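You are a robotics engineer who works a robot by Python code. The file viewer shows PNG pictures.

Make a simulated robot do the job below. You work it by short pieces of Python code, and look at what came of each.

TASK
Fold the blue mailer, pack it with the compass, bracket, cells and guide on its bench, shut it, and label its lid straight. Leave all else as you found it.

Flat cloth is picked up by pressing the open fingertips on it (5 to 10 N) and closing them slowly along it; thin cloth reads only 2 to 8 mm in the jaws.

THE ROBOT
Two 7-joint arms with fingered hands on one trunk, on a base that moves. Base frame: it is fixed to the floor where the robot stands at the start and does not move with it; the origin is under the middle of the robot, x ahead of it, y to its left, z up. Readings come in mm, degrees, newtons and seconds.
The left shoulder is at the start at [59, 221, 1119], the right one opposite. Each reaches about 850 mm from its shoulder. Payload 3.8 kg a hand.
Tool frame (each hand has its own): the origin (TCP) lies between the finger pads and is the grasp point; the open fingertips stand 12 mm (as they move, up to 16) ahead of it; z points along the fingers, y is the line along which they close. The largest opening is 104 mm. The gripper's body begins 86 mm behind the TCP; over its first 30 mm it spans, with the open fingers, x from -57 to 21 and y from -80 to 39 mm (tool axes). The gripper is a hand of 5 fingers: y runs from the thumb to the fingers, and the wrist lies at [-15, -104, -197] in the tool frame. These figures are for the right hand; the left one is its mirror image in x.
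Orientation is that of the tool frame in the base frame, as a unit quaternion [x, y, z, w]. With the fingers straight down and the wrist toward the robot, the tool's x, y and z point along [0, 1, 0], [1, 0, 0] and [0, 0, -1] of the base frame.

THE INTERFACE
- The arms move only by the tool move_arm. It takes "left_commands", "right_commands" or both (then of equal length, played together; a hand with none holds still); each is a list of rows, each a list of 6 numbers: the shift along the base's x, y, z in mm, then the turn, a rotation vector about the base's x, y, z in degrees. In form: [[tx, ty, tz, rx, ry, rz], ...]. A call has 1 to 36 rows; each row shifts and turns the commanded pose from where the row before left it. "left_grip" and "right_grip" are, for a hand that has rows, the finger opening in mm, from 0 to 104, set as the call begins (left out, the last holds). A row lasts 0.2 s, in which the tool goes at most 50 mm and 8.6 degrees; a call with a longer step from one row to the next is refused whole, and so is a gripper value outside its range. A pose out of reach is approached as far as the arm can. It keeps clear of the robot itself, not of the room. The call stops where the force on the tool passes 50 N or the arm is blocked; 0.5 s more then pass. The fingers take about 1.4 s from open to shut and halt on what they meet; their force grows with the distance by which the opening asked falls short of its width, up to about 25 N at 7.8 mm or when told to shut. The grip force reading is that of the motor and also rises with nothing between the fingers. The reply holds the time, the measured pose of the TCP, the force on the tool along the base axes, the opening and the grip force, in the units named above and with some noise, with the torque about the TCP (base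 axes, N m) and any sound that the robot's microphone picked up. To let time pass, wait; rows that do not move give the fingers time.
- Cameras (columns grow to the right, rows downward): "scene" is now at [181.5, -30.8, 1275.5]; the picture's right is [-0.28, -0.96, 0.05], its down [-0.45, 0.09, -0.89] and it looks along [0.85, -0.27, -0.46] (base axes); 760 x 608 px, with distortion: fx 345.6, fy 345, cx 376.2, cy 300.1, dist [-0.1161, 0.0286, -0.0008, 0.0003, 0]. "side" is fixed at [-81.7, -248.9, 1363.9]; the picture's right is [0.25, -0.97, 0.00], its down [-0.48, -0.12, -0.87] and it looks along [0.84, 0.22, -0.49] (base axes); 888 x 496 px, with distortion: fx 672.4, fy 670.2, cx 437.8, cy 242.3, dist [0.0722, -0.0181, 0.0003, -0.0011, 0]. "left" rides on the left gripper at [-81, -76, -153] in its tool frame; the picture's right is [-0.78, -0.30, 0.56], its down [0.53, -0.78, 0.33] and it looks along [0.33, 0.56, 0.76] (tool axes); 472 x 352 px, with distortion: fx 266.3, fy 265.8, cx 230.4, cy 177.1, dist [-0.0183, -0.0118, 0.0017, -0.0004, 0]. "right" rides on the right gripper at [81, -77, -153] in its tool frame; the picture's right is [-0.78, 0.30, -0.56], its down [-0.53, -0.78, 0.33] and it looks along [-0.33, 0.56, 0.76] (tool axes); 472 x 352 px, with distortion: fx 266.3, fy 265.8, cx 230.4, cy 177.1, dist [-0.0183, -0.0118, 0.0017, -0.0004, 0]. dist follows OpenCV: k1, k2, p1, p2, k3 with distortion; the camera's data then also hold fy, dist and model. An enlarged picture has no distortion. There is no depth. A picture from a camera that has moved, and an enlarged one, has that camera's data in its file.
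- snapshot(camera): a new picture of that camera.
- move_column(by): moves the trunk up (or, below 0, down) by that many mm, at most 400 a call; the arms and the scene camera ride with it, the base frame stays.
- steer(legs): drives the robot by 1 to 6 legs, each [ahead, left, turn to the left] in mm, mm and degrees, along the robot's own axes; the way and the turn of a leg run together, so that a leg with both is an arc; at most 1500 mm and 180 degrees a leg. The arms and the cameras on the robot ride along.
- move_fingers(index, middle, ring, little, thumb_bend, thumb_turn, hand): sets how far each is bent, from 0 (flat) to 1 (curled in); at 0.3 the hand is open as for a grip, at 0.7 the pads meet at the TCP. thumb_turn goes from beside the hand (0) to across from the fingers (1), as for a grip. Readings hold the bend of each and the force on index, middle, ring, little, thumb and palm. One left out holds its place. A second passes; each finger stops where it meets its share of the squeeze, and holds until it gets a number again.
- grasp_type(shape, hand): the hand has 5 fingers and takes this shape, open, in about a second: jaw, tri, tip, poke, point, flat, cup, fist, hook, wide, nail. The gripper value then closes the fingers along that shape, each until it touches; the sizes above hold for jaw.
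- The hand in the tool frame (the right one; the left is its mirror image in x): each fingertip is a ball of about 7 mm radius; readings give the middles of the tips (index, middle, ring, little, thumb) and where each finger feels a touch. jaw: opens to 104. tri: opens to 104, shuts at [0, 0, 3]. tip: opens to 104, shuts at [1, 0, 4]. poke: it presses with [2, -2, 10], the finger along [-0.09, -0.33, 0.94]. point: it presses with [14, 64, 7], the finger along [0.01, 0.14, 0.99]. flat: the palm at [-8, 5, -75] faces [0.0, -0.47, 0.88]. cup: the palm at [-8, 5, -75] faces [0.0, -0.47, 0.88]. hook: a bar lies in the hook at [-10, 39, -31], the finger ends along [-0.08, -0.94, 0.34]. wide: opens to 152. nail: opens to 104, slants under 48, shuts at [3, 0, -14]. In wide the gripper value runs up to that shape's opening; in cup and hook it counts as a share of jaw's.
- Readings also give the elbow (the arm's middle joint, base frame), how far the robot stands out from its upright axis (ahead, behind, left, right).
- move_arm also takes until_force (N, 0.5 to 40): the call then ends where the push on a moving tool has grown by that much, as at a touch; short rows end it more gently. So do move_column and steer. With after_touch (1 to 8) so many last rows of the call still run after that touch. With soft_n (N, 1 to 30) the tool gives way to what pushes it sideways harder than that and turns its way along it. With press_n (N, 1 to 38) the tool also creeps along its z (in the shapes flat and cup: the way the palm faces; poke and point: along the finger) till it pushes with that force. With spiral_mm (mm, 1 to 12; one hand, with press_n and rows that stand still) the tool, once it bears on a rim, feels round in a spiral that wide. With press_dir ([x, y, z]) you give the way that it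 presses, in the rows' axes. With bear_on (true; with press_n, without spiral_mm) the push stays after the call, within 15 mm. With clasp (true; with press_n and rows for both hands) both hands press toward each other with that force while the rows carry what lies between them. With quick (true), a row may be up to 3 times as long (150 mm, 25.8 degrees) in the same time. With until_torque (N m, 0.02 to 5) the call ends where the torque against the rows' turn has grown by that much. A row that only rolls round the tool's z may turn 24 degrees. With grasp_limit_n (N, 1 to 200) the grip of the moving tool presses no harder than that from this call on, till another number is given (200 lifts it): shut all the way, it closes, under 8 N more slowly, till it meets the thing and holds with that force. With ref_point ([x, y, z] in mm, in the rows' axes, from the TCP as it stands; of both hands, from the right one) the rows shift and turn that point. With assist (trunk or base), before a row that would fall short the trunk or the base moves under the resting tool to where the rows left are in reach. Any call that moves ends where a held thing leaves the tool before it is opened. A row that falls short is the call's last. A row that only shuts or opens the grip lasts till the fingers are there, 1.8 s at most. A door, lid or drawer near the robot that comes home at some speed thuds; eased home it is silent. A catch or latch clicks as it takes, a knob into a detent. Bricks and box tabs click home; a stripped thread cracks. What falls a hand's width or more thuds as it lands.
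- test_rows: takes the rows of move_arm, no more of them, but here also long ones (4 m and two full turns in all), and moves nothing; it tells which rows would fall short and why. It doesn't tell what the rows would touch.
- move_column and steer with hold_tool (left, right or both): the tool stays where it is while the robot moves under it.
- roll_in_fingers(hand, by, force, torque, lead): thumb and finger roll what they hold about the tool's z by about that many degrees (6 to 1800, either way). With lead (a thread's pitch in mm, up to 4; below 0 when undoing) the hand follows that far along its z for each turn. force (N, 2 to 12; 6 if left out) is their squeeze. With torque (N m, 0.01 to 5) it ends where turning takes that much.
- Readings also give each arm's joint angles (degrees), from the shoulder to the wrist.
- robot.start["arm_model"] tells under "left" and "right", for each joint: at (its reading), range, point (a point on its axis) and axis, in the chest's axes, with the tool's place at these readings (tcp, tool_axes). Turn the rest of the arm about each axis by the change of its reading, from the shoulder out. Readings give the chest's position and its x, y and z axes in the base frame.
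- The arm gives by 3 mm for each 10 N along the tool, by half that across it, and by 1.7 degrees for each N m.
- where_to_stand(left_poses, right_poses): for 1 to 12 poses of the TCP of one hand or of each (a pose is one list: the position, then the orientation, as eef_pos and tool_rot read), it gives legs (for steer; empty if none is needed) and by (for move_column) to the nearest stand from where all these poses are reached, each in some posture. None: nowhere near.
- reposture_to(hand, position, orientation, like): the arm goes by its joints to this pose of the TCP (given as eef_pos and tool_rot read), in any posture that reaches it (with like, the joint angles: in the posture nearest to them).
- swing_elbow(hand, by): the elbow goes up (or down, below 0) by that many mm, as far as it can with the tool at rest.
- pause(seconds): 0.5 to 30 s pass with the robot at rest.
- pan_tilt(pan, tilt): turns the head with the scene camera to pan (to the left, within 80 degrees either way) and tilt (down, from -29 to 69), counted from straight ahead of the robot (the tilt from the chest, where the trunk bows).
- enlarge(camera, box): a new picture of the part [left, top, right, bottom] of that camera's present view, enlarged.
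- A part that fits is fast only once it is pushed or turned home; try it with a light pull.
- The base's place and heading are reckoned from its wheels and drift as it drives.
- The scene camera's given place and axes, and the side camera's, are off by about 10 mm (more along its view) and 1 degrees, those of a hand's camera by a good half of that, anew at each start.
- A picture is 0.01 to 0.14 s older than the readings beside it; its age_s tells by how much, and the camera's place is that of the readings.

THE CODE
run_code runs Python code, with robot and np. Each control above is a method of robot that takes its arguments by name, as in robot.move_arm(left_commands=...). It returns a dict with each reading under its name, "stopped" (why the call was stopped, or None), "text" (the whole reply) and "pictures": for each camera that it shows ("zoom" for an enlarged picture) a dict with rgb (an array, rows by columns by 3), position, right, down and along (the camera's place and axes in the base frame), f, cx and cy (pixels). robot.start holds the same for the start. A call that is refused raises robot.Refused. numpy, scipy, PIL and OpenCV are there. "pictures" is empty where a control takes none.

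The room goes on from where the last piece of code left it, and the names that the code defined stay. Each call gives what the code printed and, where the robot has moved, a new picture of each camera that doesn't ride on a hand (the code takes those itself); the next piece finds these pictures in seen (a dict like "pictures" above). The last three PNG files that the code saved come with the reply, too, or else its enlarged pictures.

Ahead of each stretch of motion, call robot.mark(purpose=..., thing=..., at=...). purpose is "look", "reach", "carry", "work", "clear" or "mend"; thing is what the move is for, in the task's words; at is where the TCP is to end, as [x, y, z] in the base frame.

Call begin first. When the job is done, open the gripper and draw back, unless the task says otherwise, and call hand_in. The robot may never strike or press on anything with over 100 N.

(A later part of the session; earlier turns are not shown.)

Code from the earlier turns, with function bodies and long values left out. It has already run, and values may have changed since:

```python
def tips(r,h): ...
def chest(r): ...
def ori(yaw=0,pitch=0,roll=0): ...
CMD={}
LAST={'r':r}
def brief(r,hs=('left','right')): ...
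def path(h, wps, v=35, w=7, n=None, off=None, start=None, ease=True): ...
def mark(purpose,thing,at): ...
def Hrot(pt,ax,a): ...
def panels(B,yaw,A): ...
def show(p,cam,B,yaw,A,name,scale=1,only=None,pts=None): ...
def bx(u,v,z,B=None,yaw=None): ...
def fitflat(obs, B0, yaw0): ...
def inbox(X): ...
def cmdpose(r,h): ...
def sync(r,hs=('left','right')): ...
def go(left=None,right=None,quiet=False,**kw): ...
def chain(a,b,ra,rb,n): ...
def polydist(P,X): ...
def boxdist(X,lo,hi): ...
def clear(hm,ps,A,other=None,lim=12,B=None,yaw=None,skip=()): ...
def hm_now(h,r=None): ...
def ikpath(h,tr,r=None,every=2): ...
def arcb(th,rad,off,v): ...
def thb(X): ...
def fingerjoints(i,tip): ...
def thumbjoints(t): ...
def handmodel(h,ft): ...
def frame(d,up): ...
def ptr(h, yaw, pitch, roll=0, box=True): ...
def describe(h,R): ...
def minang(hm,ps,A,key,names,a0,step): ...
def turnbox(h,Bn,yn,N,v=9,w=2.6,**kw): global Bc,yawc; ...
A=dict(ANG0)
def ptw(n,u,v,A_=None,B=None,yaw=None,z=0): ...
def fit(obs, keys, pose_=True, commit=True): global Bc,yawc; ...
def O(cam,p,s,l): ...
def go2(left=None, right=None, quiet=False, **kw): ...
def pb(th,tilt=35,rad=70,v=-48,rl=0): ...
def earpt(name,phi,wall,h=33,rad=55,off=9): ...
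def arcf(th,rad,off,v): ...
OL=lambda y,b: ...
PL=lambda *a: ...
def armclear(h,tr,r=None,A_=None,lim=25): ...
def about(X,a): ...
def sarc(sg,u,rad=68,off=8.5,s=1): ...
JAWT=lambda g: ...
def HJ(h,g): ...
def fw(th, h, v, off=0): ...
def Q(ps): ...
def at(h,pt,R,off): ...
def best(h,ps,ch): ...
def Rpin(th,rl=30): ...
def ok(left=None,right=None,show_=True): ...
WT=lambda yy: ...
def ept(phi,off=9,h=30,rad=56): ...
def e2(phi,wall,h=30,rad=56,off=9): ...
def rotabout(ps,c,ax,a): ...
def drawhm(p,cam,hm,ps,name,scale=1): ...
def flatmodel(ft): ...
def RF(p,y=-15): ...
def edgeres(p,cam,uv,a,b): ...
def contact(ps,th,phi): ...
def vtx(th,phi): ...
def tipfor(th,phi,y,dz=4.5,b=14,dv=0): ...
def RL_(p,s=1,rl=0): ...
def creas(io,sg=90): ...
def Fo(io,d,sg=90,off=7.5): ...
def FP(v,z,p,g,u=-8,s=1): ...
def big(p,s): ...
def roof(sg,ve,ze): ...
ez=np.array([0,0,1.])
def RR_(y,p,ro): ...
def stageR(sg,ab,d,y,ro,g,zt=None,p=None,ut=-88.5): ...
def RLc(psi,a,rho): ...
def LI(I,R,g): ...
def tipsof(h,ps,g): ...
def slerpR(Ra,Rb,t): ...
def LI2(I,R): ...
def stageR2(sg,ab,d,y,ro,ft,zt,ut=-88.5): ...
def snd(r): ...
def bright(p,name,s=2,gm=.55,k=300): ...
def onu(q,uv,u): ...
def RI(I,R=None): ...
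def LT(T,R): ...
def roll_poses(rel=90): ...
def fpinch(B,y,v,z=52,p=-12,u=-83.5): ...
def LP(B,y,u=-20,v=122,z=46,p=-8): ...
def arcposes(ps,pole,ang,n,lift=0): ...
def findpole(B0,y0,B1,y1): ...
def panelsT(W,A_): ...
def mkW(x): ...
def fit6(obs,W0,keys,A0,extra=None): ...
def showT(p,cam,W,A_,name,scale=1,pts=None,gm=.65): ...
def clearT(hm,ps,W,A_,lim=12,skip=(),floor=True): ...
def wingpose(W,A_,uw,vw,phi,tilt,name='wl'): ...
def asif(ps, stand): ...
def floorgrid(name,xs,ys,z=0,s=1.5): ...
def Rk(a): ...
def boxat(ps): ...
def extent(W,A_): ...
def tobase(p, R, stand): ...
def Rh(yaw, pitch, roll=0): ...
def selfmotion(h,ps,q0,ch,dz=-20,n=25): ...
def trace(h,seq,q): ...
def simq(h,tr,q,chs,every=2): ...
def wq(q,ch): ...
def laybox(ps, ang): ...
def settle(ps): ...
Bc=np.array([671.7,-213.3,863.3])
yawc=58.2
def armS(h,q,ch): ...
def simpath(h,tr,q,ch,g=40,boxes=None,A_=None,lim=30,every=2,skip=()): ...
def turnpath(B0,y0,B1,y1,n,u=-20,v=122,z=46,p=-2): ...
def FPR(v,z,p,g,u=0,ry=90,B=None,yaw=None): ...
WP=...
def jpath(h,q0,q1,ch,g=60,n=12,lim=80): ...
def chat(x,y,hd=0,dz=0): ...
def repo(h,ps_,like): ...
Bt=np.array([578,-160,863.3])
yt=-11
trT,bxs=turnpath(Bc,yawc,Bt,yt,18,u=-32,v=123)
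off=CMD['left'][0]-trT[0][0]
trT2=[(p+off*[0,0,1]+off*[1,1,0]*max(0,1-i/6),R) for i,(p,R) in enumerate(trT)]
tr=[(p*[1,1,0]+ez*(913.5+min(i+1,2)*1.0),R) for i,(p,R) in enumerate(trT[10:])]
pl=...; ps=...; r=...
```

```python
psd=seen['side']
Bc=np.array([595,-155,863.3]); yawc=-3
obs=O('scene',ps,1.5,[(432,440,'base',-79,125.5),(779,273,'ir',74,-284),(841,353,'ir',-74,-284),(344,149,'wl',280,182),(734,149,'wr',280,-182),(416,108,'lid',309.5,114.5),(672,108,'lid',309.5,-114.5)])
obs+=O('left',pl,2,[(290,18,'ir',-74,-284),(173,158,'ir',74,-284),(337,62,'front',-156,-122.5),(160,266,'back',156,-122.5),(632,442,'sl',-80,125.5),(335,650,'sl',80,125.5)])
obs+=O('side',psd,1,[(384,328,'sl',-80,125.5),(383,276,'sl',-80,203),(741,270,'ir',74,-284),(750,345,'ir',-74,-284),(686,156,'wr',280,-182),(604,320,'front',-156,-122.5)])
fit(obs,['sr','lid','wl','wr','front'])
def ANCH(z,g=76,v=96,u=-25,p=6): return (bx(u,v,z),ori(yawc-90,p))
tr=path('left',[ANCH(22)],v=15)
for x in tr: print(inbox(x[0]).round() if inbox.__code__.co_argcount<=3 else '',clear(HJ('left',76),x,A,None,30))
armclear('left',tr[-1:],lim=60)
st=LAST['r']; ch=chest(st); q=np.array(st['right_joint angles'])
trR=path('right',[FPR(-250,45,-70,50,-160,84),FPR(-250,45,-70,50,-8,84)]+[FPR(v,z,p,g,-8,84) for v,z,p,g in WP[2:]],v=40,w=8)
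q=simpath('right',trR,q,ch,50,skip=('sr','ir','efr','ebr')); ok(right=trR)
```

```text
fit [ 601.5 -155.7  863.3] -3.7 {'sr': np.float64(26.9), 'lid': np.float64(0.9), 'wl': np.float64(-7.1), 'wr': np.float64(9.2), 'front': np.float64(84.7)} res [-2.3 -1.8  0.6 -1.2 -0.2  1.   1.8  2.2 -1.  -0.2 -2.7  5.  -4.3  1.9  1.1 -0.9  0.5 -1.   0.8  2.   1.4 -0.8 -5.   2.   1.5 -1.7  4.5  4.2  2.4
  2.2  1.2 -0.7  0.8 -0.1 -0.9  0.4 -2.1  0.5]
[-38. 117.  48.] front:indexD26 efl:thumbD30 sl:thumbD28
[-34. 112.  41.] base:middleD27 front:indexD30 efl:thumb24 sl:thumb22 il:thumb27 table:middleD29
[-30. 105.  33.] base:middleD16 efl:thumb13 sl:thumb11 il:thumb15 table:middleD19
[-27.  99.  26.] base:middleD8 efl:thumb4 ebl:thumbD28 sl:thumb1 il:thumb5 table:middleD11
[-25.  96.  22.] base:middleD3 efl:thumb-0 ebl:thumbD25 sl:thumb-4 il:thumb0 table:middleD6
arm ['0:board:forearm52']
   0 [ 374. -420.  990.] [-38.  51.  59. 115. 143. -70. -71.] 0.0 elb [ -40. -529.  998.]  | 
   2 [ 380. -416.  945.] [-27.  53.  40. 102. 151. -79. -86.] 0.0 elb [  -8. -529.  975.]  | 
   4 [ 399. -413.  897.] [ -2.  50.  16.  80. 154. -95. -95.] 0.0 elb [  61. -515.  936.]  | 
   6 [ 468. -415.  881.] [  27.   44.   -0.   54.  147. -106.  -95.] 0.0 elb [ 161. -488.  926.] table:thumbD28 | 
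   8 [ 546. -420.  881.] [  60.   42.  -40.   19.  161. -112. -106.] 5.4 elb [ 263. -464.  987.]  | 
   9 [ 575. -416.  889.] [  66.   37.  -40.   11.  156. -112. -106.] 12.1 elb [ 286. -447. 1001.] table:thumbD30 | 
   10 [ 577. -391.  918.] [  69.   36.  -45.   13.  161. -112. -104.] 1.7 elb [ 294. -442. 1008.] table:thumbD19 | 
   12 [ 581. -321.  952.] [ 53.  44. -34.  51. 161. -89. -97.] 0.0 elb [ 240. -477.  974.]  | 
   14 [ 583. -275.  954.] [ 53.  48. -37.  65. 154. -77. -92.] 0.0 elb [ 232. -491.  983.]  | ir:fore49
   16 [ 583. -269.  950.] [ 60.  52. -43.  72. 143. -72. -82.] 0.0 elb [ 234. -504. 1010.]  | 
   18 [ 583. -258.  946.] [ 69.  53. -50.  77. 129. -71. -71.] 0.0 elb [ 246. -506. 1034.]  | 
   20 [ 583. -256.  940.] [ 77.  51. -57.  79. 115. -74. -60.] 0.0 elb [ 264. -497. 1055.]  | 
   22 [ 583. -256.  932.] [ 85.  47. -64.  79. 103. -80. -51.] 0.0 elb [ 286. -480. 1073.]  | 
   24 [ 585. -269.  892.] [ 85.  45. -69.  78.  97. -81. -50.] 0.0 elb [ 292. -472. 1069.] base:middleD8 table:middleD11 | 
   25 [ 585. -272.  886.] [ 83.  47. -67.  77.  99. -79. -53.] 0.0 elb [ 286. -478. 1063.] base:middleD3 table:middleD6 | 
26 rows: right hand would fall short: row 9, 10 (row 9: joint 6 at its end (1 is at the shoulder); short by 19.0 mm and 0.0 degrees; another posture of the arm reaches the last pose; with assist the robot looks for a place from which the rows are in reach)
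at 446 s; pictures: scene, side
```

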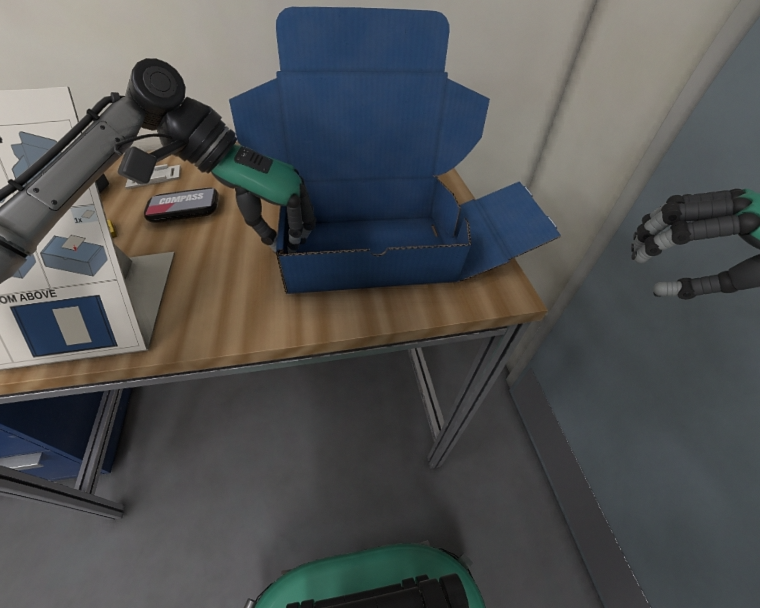

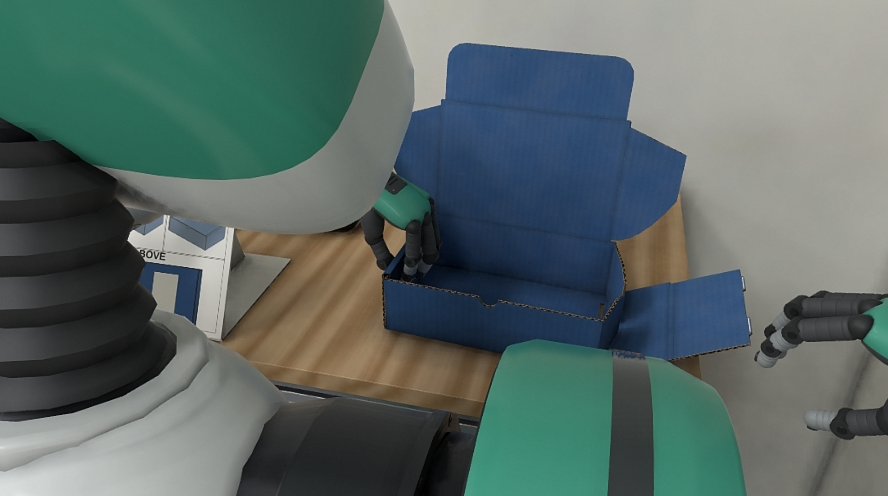

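```python
for g in (60,76,90,104):
    for v in (104,110,116):
        print(g,v,clear(HJ('left',g),ANCH(19,g,v,-25,5),A,None,20))
for u0,ry0 in ((-40,78),(-45,72)):
    wp=[FPR(-245,42,-70,50,-150,ry0-6),FPR(-245,42,-70,50,u0,ry0),FPR(-215,85,-70,50,u0,ry0+2),FPR(-180,105,-70,50,u0+10,82),FPR(-140,118,-70,50,-20,86)]+[FPR(v,z,p,g,-12,88) for v,z,p,g in WP[5:]]
    trR=path('right',wp,v=40,w=8); ok(right=trR)
q=simpath('right',trR,np.array(st['right_joint angles']),ch,50,skip=('efr','ebr'))
```

```text
60 104 base:middleD1 efl:thumb1 sl:thumb-2 il:thumb4 table:middleD4
60 110 base:middleD1 efl:thumb6 sl:thumb3 il:thumb8 table:middleD4
60 116 base:middleD1 efl:thumb11 sl:thumb8 il:thumb13 table:middleD4
76 104 base:middleD1 efl:thumb3 sl:thumb0 il:thumb5 table:middleD4
76 110 base:middleD1 efl:thumb8 sl:thumb5 il:thumb10 table:middleD4
76 116 base:middleD1 efl:thumb12 sl:thumb9 il:thumb14 table:middleD4
90 104 base:middleD2 efl:thumb5 sl:thumb2 il:thumb6 table:middleD5
90 110 base:middleD2 efl:thumb9 sl:thumb6 il:thumb11 table:middleD5
90 116 base:middleD2 efl:thumb13 sl:thumb10 il:thumb15 table:middleD5
104 104 base:middleD3 efl:thumb6 sl:thumb3 il:thumb7 table:middleD6
104 110 base:middleD3 efl:thumb10 sl:thumb7 il:thumb12 table:middleD6
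104 116 base:middleD3 efl:thumb14 sl:thumb11 il:thumb16 table:middleD6
24 rows: every row is in reach
24 rows: every row is in reach
   0 [ 374. -419.  986.] [-38.  49.  58. 117. 142. -68. -72.] 0.0 elb [ -46. -524.  993.]  | 
   2 [ 386. -411.  927.] [-27.  43.  40. 106. 148. -73. -88.] 0.0 elb [ -30. -499.  944.]  | 
   4 [ 434. -406.  878.] [ -4.  40.  20.  83. 150. -85. -98.] 0.0 elb [  48. -481.  901.] table:thumbD21 | 
   6 [ 512. -412.  878.] [ 22.  40.   6.  60. 145. -92. -97.] 0.0 elb [ 148. -477.  910.] ir:middleM-3 table:thumbD25 | 
   8 [ 537. -382.  922.] [ 29.  40.   3.  63. 143. -89. -91.] 0.0 elb [ 173. -474.  918.] ir:thumbD16 table:thumbD21 | 
   10 [ 567. -320.  953.] [ 45.  34.  -7.  55. 139. -95. -87.] 0.0 elb [ 234. -447.  935.] sr:thumb8 ir:thumb-0 | 
   12 [ 581. -275.  954.] [ 49.  34. -13.  60. 131. -90. -83.] 0.0 elb [ 250. -443.  947.] ir:wrist-1 | ir:fore38
   14 [ 581. -269.  950.] [ 53.  39. -19.  67. 122. -87. -76.] 0.0 elb [ 251. -460.  966.]  | 
   16 [ 582. -258.  946.] [ 58.  41. -26.  73. 111. -86. -68.] 0.0 elb [ 261. -466.  986.]  | 
   18 [ 582. -256.  940.] [ 65.  41. -34.  76. 100. -88. -60.] 0.0 elb [ 276. -464. 1007.]  | 
   20 [ 582. -256.  932.] [ 72.  39. -42.  77.  90. -93. -54.] 0.0 elb [ 294. -452. 1026.]  | 
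   22 [ 582. -268.  892.] [ 72.  38. -47.  77.  84. -93. -54.] 0.0 elb [ 294. -450. 1022.] base:middleD8 sr:thumbD9 table:middleD11 | 
   23 [ 582. -272.  886.] [ 70.  40. -45.  77.  86. -91. -56.] 0.0 elb [ 288. -455. 1016.] base:middleD3 wr:wrist30 sr:thumbD-1 table:middleD6 |
at 446 s; pictures: scene, side
```

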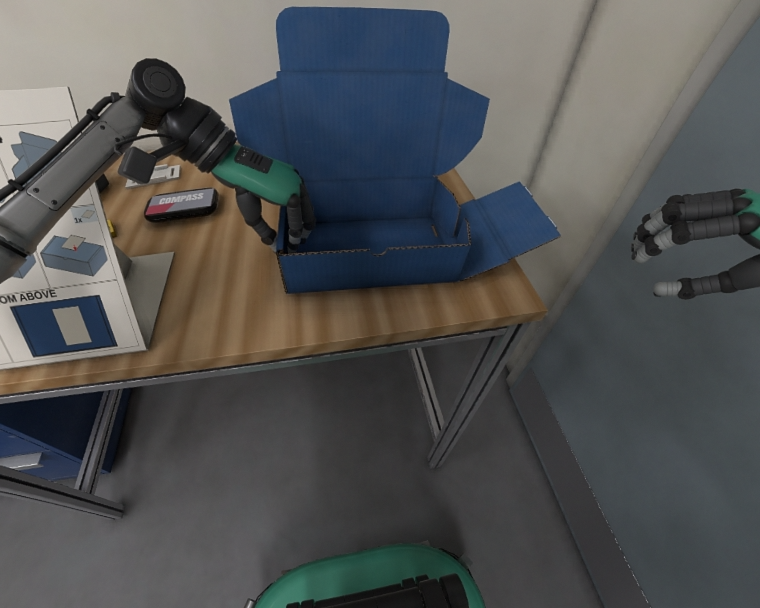

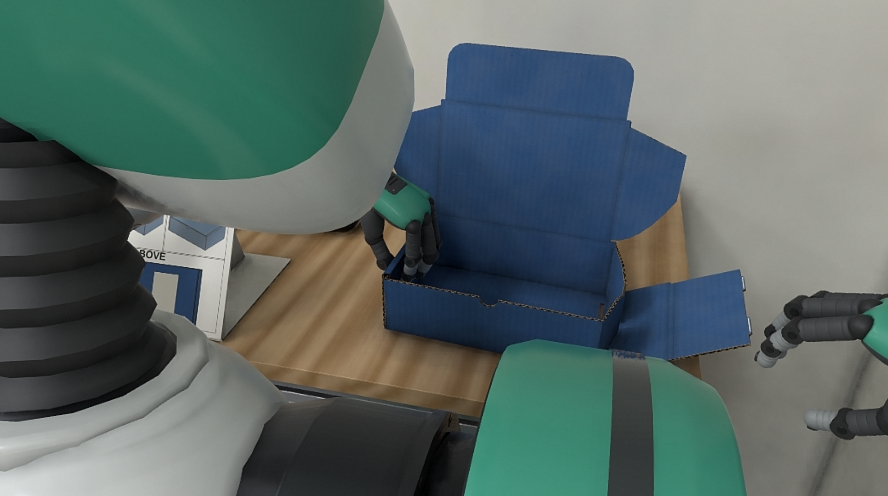

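```python
trL=[CMD['left']]*3+path('left',[ANCH(40,84,116,-30,2),ANCH(25,84,113,-26,5)],v=10)
trR=path('right',[FPR(-252,38,-73,50,-150,70)],v=30,w=7)
print(len(trL),len(trR),[clear(HJ('right',50),x,A,None,25) for x in trR])
if ok(left=trL,right=trR):
    mark('reach','blue mailer',trR[-1][0])
    r=go2(left=trL,right=trR,left_grip=84,right_grip=50,grasp_limit_n=200)
    ps=robot.snapshot(camera='scene')['pictures']['scene']; pl=robot.snapshot(camera='left')['pictures']['left']; pr=robot.snapshot(camera='right')['pictures']['right']
    show(ps,'scene',Bc,yawc,A,'a.png',1.5,pts=tips(r,'left')); show(pl,'left',Bc,yawc,A,'c.png',2,pts=tips(r,'left')); show(pr,'right',Bc,yawc,A,'b.png',2)
```

```text
8 7 ['', '', '', '', '', '', '']
8 rows: every row is in reach
t 448.4 stopped: None
  left [582.3, -41.4, 889.2] F [-0.2, 0.0, -0.5] M [-0.01, -0.03, 0.01] gap 86.9 gf 0.0 ff [0.0, 0.0, 0.1, 0.0, 0.0, 0.0] elb [ 339.  232. 1036.]
  right [427.5, -412.0, 873.4] F [-0.6, -0.1, -0.2] M [0.02, 0.0, 0.01] gap 48.5 gf 0.1 ff [0.0, 0.0, 0.0, 0.0, 0.0, 0.1] elb [  67. -460.  885.]
  extra {"left joints allow a turn about the tool's z of": [40.0, -200.0], "right joints allow a turn about the tool's z of": [100.0, -80.0]}
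at 448 s; pictures: scene, side, a.png, c.png, b.png
```

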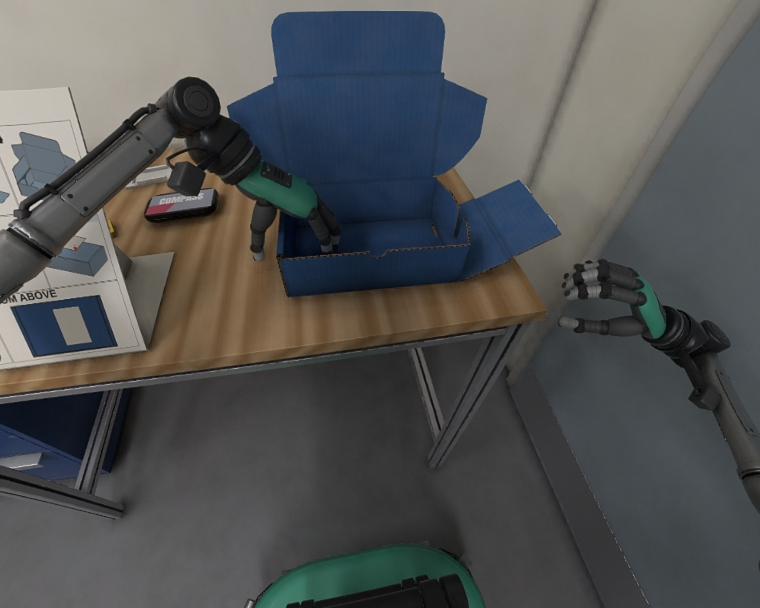

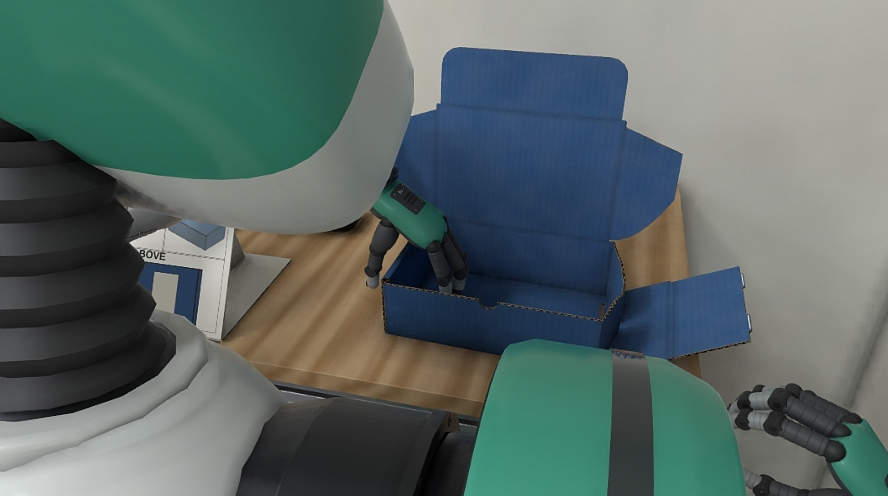

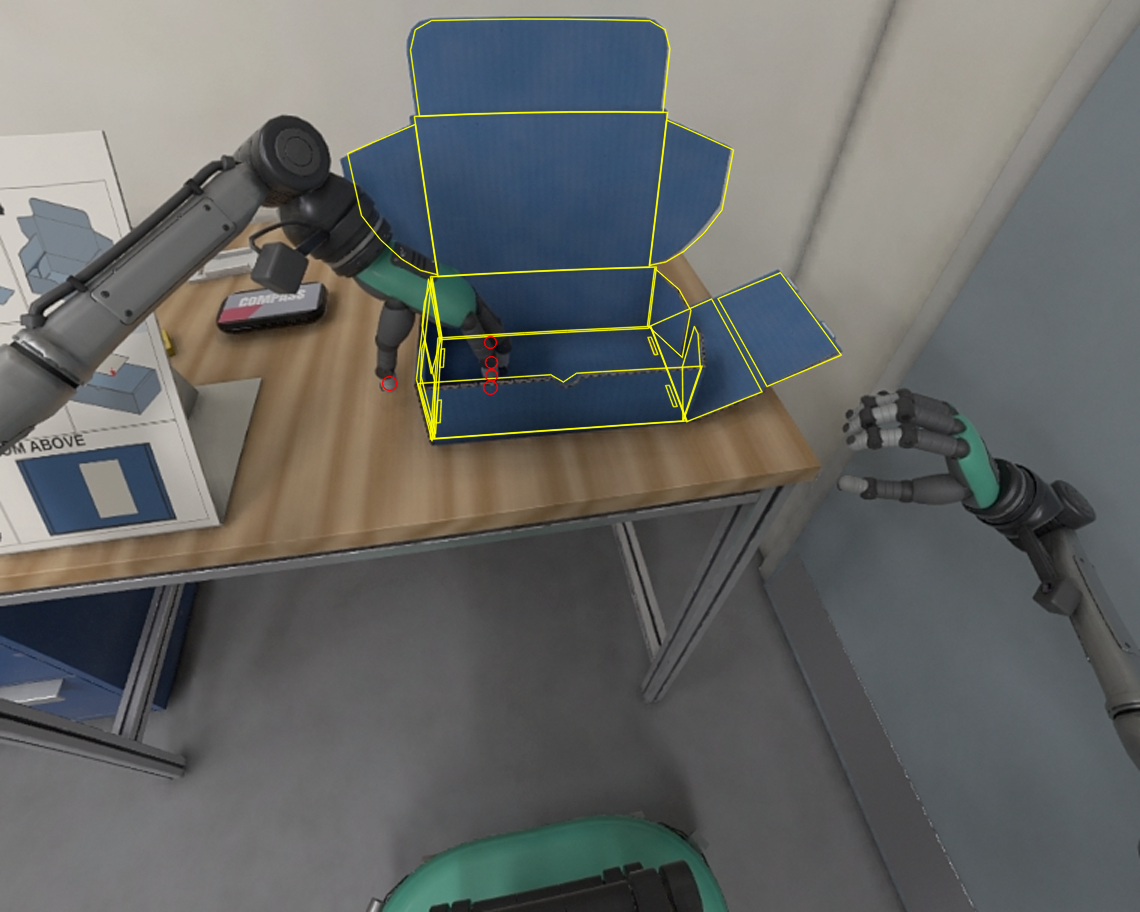

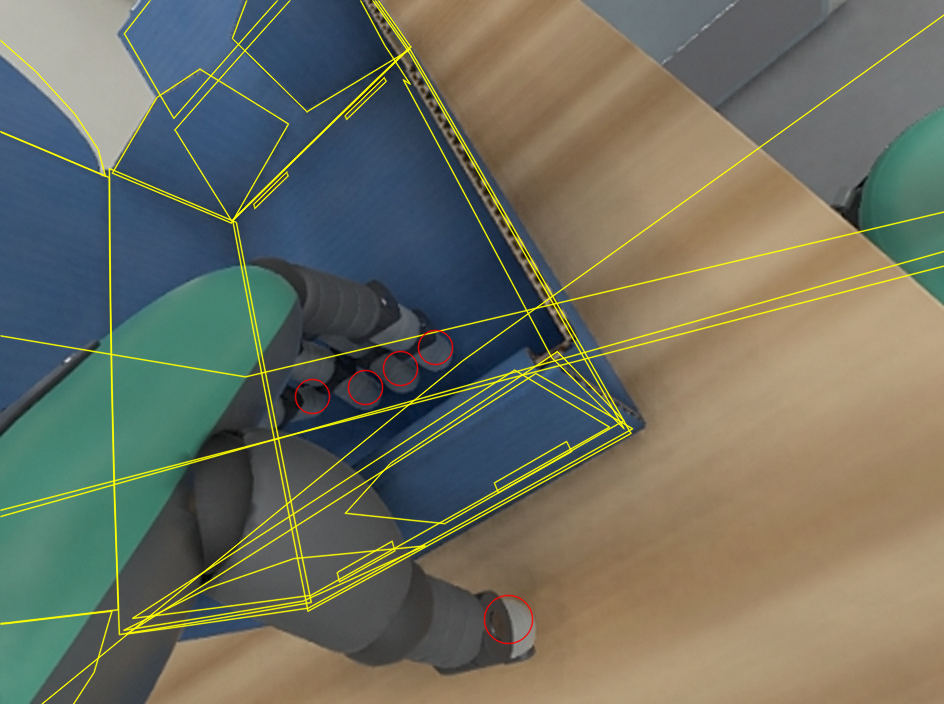

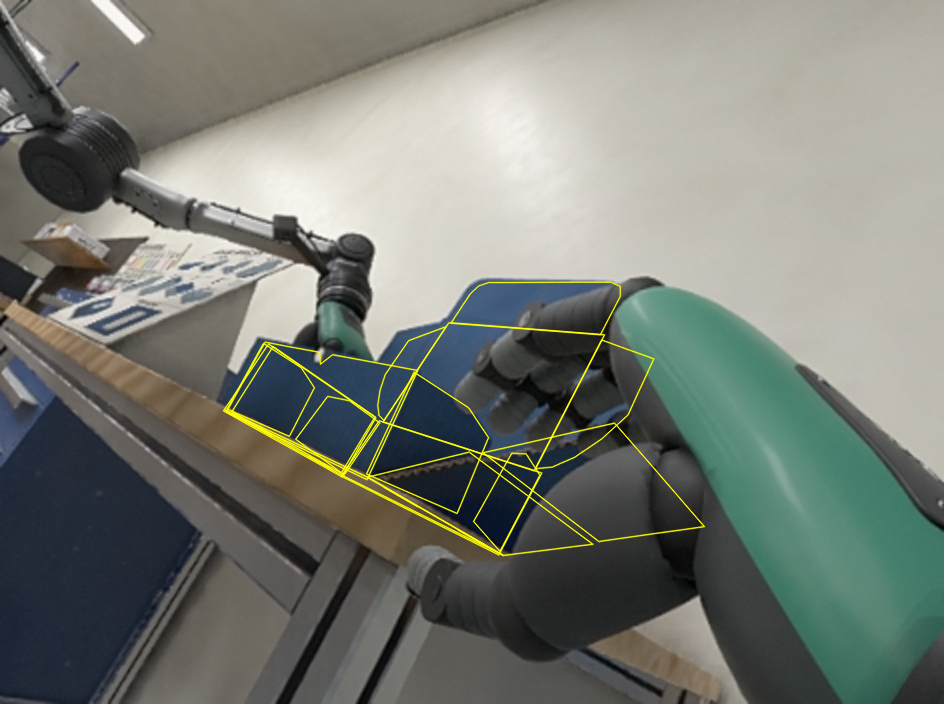

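```python
mark('work','blue mailer',CMD['left'][0]-ez*9)
r=robot.move_arm(left_commands=[[0,0,-3,0,0,0]]+[[0]*6]*4,press_n=12,press_dir=[0,0,-1],bear_on=True); sync(r); brief(r)
ps=robot.snapshot(camera='scene')['pictures']['scene']; pl=robot.snapshot(camera='left')['pictures']['left']; pr=robot.snapshot(camera='right')['pictures']['right']
z2=robot.enlarge(camera='scene',box=[400,150,580,294])['pictures']['zoom']
show(z2,'scene',Bc,yawc,A,'a.png',1.3); show(pl,'left',Bc,yawc,A,'c.png',2,only=['base','sl','front','back','ir','sr','ebr','efr'])
z3=robot.enlarge(camera='side',box=[560,200,780,380])['pictures']['zoom']; show(z3,'side',Bc,yawc,A,'b.png',1.3)
```

```text
t 450.0 stopped: None
  left [581.6, -41.6, 878.2] F [-0.6, 1.0, 10.7] M [-0.53, 0.03, -0.01] gap 85.1 gf 0.1 ff [2.2, 8.1, 0.1, 0.0, 0.0, 0.0] elb [ 337.  234. 1025.]
  right [428.0, -411.5, 873.7] F [0.6, 0.3, -0.1] M [0.01, 0.0, -0.01] gap 48.5 gf 0.1 ff [0.0, 0.0, 0.0, 0.1, 0.0, 0.0] elb [  67. -460.  885.]
  extra {'left_mean force': [-0.56, 0.5, 8.07], 'left_still pressing with': 12, 'left_touch': [[-10.0, 54.0, 11.0], [7.0, 49.5, 10.9], None, None, None], 'right_mean force': [-0.21, -0.23, -0.25], "left joints allow a turn about the tool's z of": [40.0, -200.0]}
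at 450 s; pictures: scene, side, a.png, c.png, b.png
```

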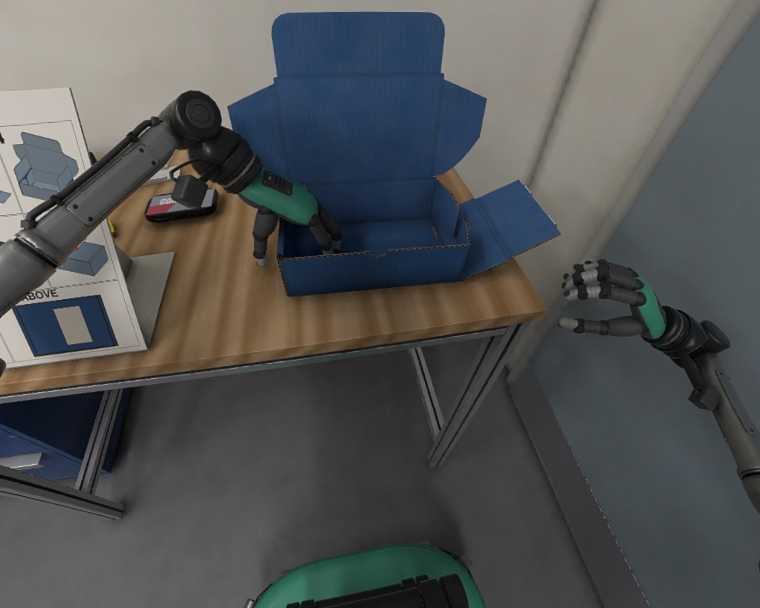

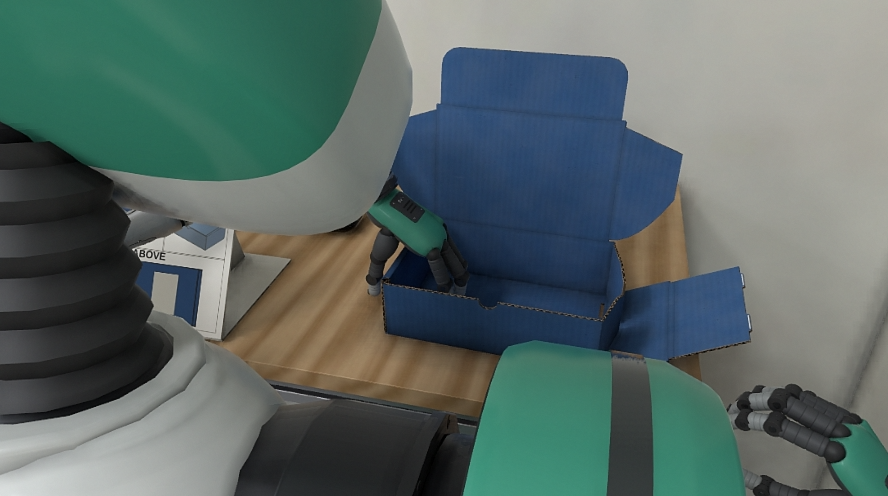

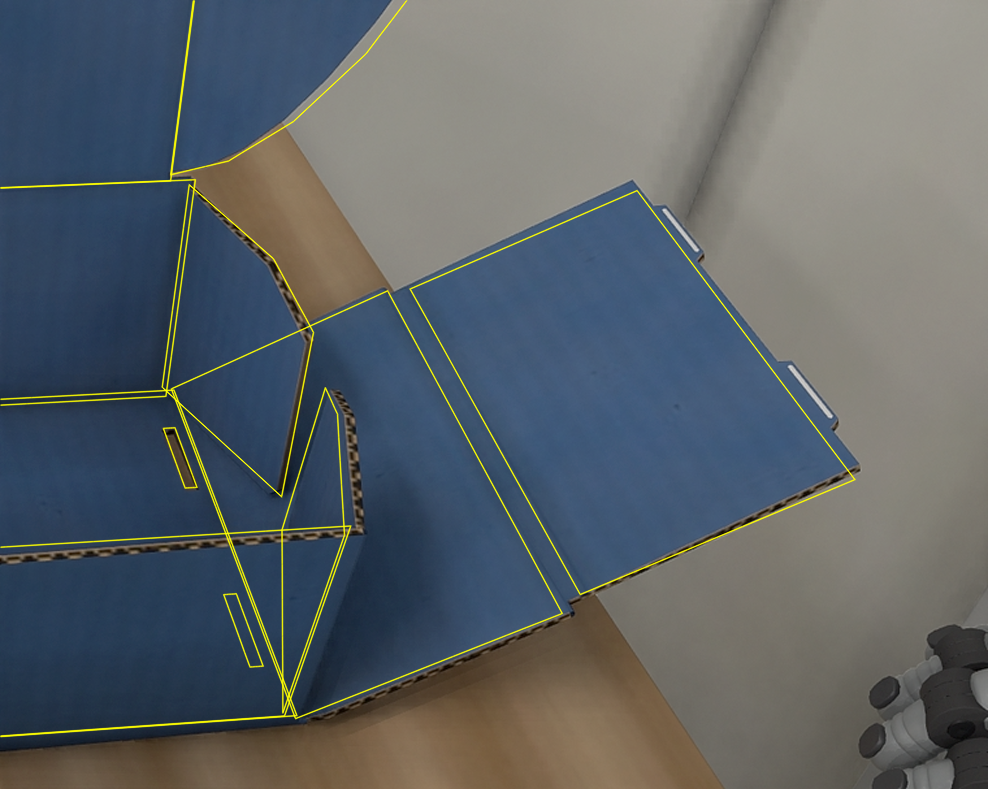

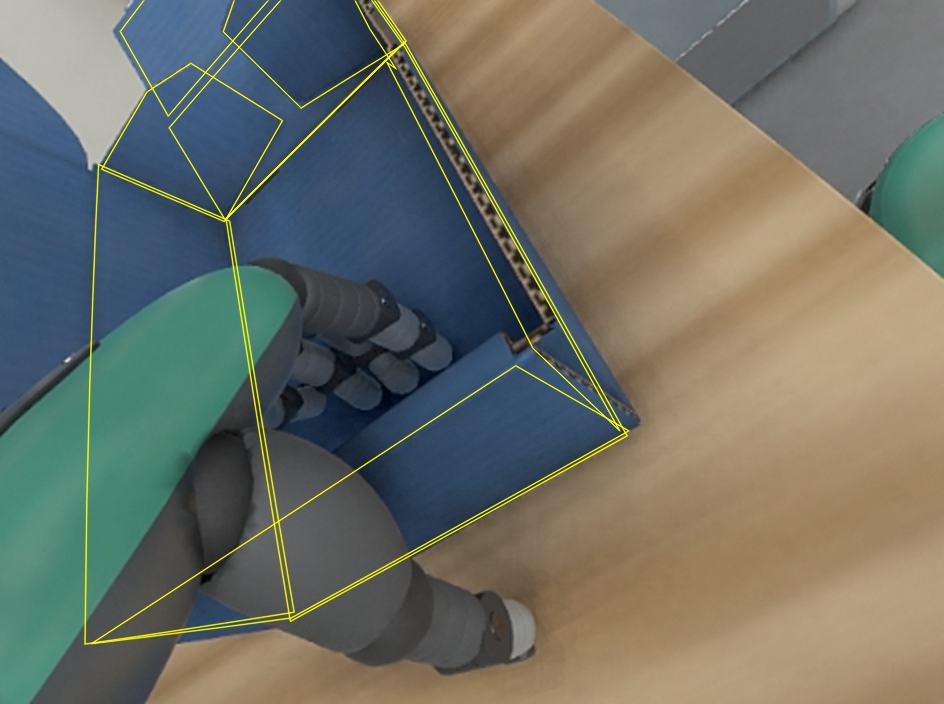

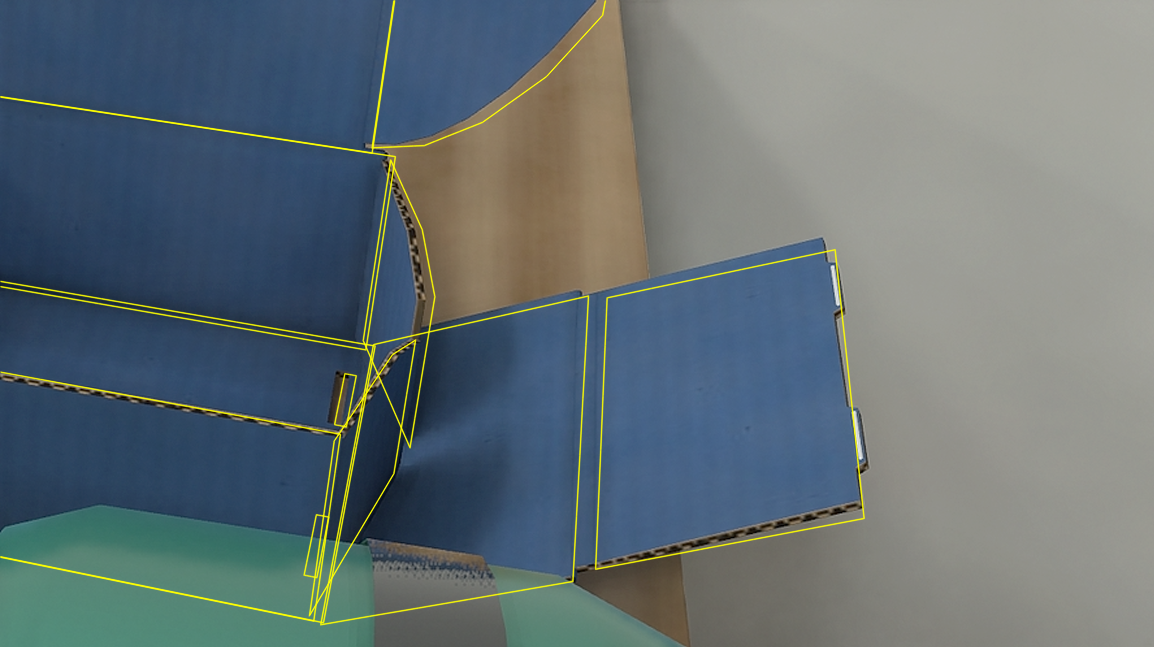

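```python
Bc=Bc+[-1,0,0]
wp=[FPR(-252,38,-73,50,-42,76),FPR(-222,80,-71,50,-42,79),FPR(-180,105,-70,50,-30,82),FPR(-150,114,-70,50,-18,86),FPR(-136,116,-69,50,-10,87)]
trR=path('right',wp,v=20,w=6)
for x in trR[:9]: print(inbox(x[0]).round(),clear(HJ('right',50),x,A,None,25))
if ok(right=trR):
    mark('work','blue mailer',trR[-1][0])
    r=go(right=trR)
    ps=robot.snapshot(camera='scene')['pictures']['scene']; pl=robot.snapshot(camera='left')['pictures']['left']; pr=robot.snapshot(camera='right')['pictures']['right']
    A.update(sr=86,ebr=88,efr=88)
    z2=robot.enlarge(camera='scene',box=[380,130,560,294])['pictures']['zoom']
    show(z2,'scene',Bc,yawc,A,'a.png',1.3,pts=tips(r,'right')); show(pl,'left',Bc,yawc,A,'c.png',2,only=['base'])
    z3=robot.enlarge(camera='side',box=[520,140,780,380])['pictures']['zoom']; show(z3,'side',None,yawc,A,'b.png',1.3)
```

```text
[-147. -267.   10.] table:thumbD25
[-131. -268.   10.] 
[-111. -269.   10.] ir:ringM14
[ -92. -269.   10.] ir:middleM7
[ -73. -269.   10.] ir:middleM6
[ -53. -268.   10.] ir:middleM6
[ -45. -262.   19.] ir:middleM-6
[ -45. -252.   36.] ir:littleD-7 table:thumbD17
[ -45. -240.   51.] ir:littleM10 table:thumbD17
15 rows: every row is in reach
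t 454.3 stopped: None
  left [582.0, -40.4, 877.8] F [-0.9, 3.3, 12.8] M [-0.53, -0.04, -0.08] gap 86.2 gf 0.0 ff [0.0, 12.3, 0.0, 0.1, 0.0, 0.1] elb [ 338.  235. 1028.]
  right [581.5, -309.7, 950.8] F [-0.8, 0.3, -0.7] M [0.05, -0.01, 0.02] gap 50.3 gf 0.1 ff [0.7, 0.0, 0.0, 0.0, 0.1, 0.0] elb [ 264. -426.  943.]
  extra {'left_still pressing with': 12, 'left_touch': [None, [7.0, 49.4, 12.3], None, None, None], 'right_touch': [[8.4, 35.3, 12.9], None, None, None, None], "right joints allow a turn about the tool's z of": [230.0, -20.0]}
at 454 s; pictures: scene, side, a.png, c.png, b.png
```

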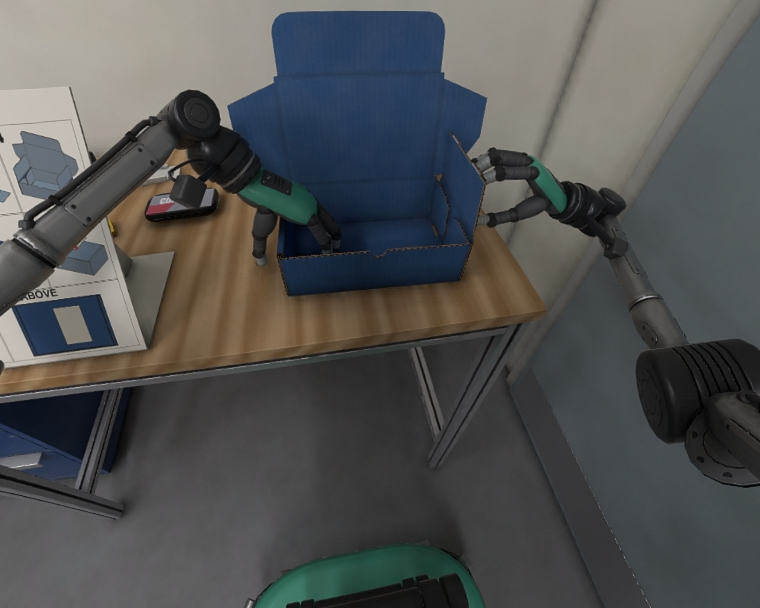

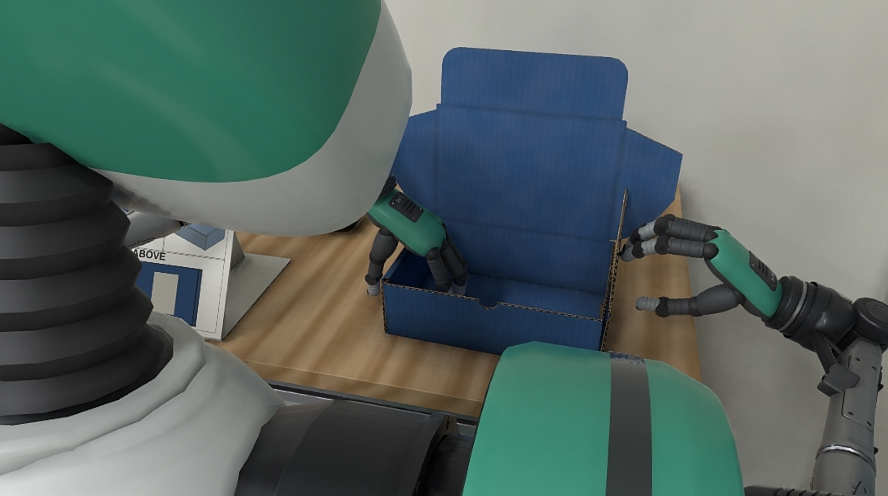

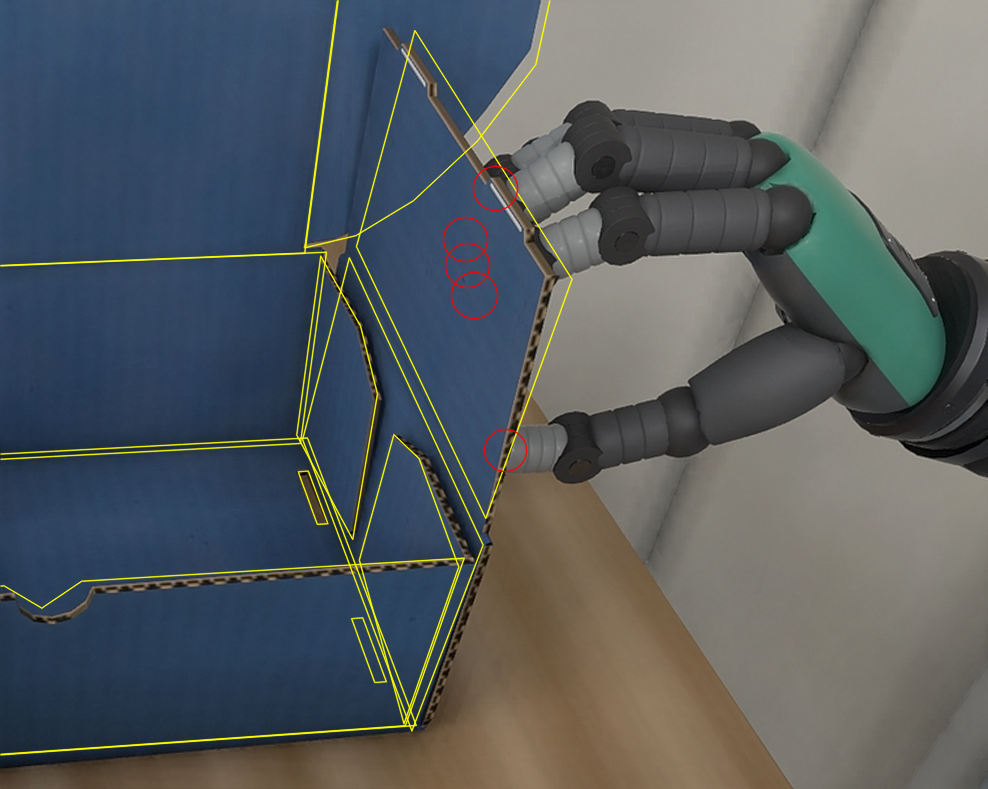

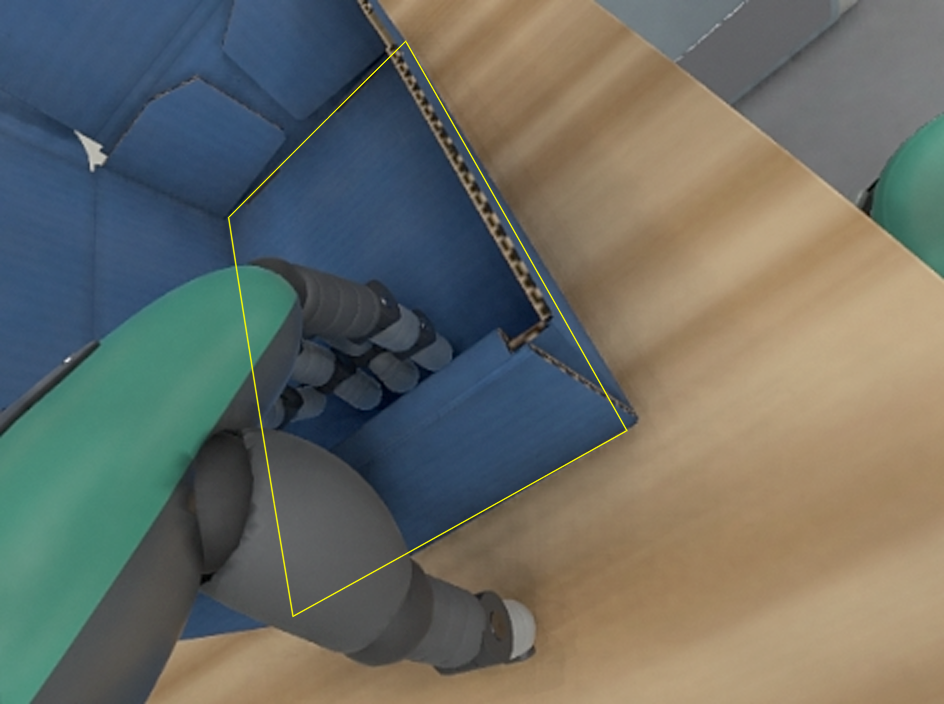

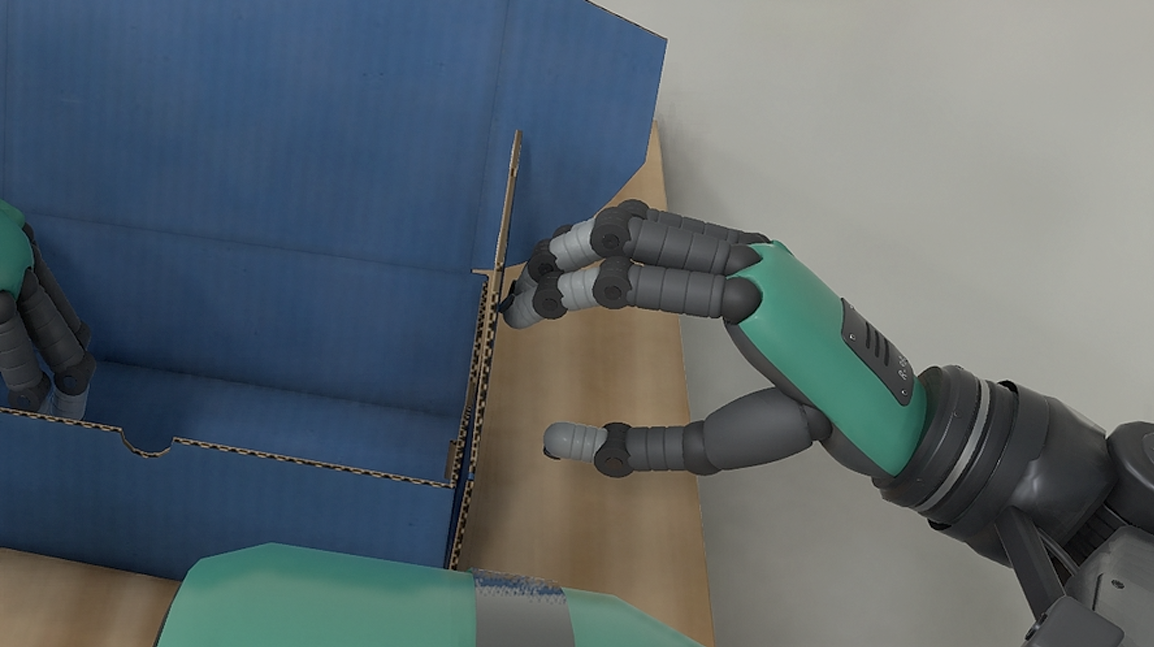

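```python
g=60
wp=[FPR(-112,119,-70,g,-2,89),FPR(-90,112,-53,g,2,90),FPR(-76,101,-38,g,4,90),FPR(-65,88,-21,g,4,90),FPR(-62,72,-12,g,4,90)]
trR=path('right',wp,v=14,w=5)
A2=dict(A,sr=89,ir=105)
print(clear(HJ('right',g),trR[-1],A2,hm_now('left'),25))
if ok(right=trR):
    r=go(right=trR,right_grip=g); print(inbox(tips(r,'right')).round()); snd(r)
    ps=robot.snapshot(camera='scene')['pictures']['scene']; pl=robot.snapshot(camera='left')['pictures']['left']; pr=robot.snapshot(camera='right')['pictures']['right']
    A.update(sr=89,ir=105)
    z2=robot.enlarge(camera='scene',box=[380,130,560,294])['pictures']['zoom']
    show(z2,'scene',Bc,yawc,A,'a.png',1.3,pts=tips(r,'right')); show(pl,'left',None,yawc,A,'c.png',2,only=['base']); show(pr,'right',None,yawc,A,'b.png',2)
```

```text
efr:thumbD8 ebr:thumbD3 sr:thumbD0 ir:middleD-2
15 rows: every row is in reach
t 457.9 stopped: None
  left [582.0, -40.4, 878.0] F [-0.9, 3.2, 12.3] M [-0.54, -0.02, -0.03] gap 86.3 gf 0.0 ff [0.0, 12.3, 0.0, 0.1, 0.1, 0.0] elb [ 338.  235. 1028.]
  right [598.4, -257.8, 935.5] F [-0.5, -0.9, 1.8] M [0.11, -0.01, 0.02] gap 59.8 gf 0.2 ff [0.0, 2.1, 0.0, 0.1, 0.0, 0.1] elb [ 294. -442. 1008.]
  extra {'left_still pressing with': 12, 'left_touch': [None, [6.8, 50.0, 12.1], None, None, None], 'right_touch': [None, [-10.3, 37.5, 12.2], None, None, None], "right joints allow a turn about the tool's z of": [230.0, -40.0]}
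[[  -2.  -65.   75.]
 [  16.  -65.   76.]
 [  32.  -66.   81.]
 [  47.  -66.   93.]
 [   4. -138.   61.]]
SOUND: []
at 458 s; pictures: scene, side, a.png, c.png, b.png
```

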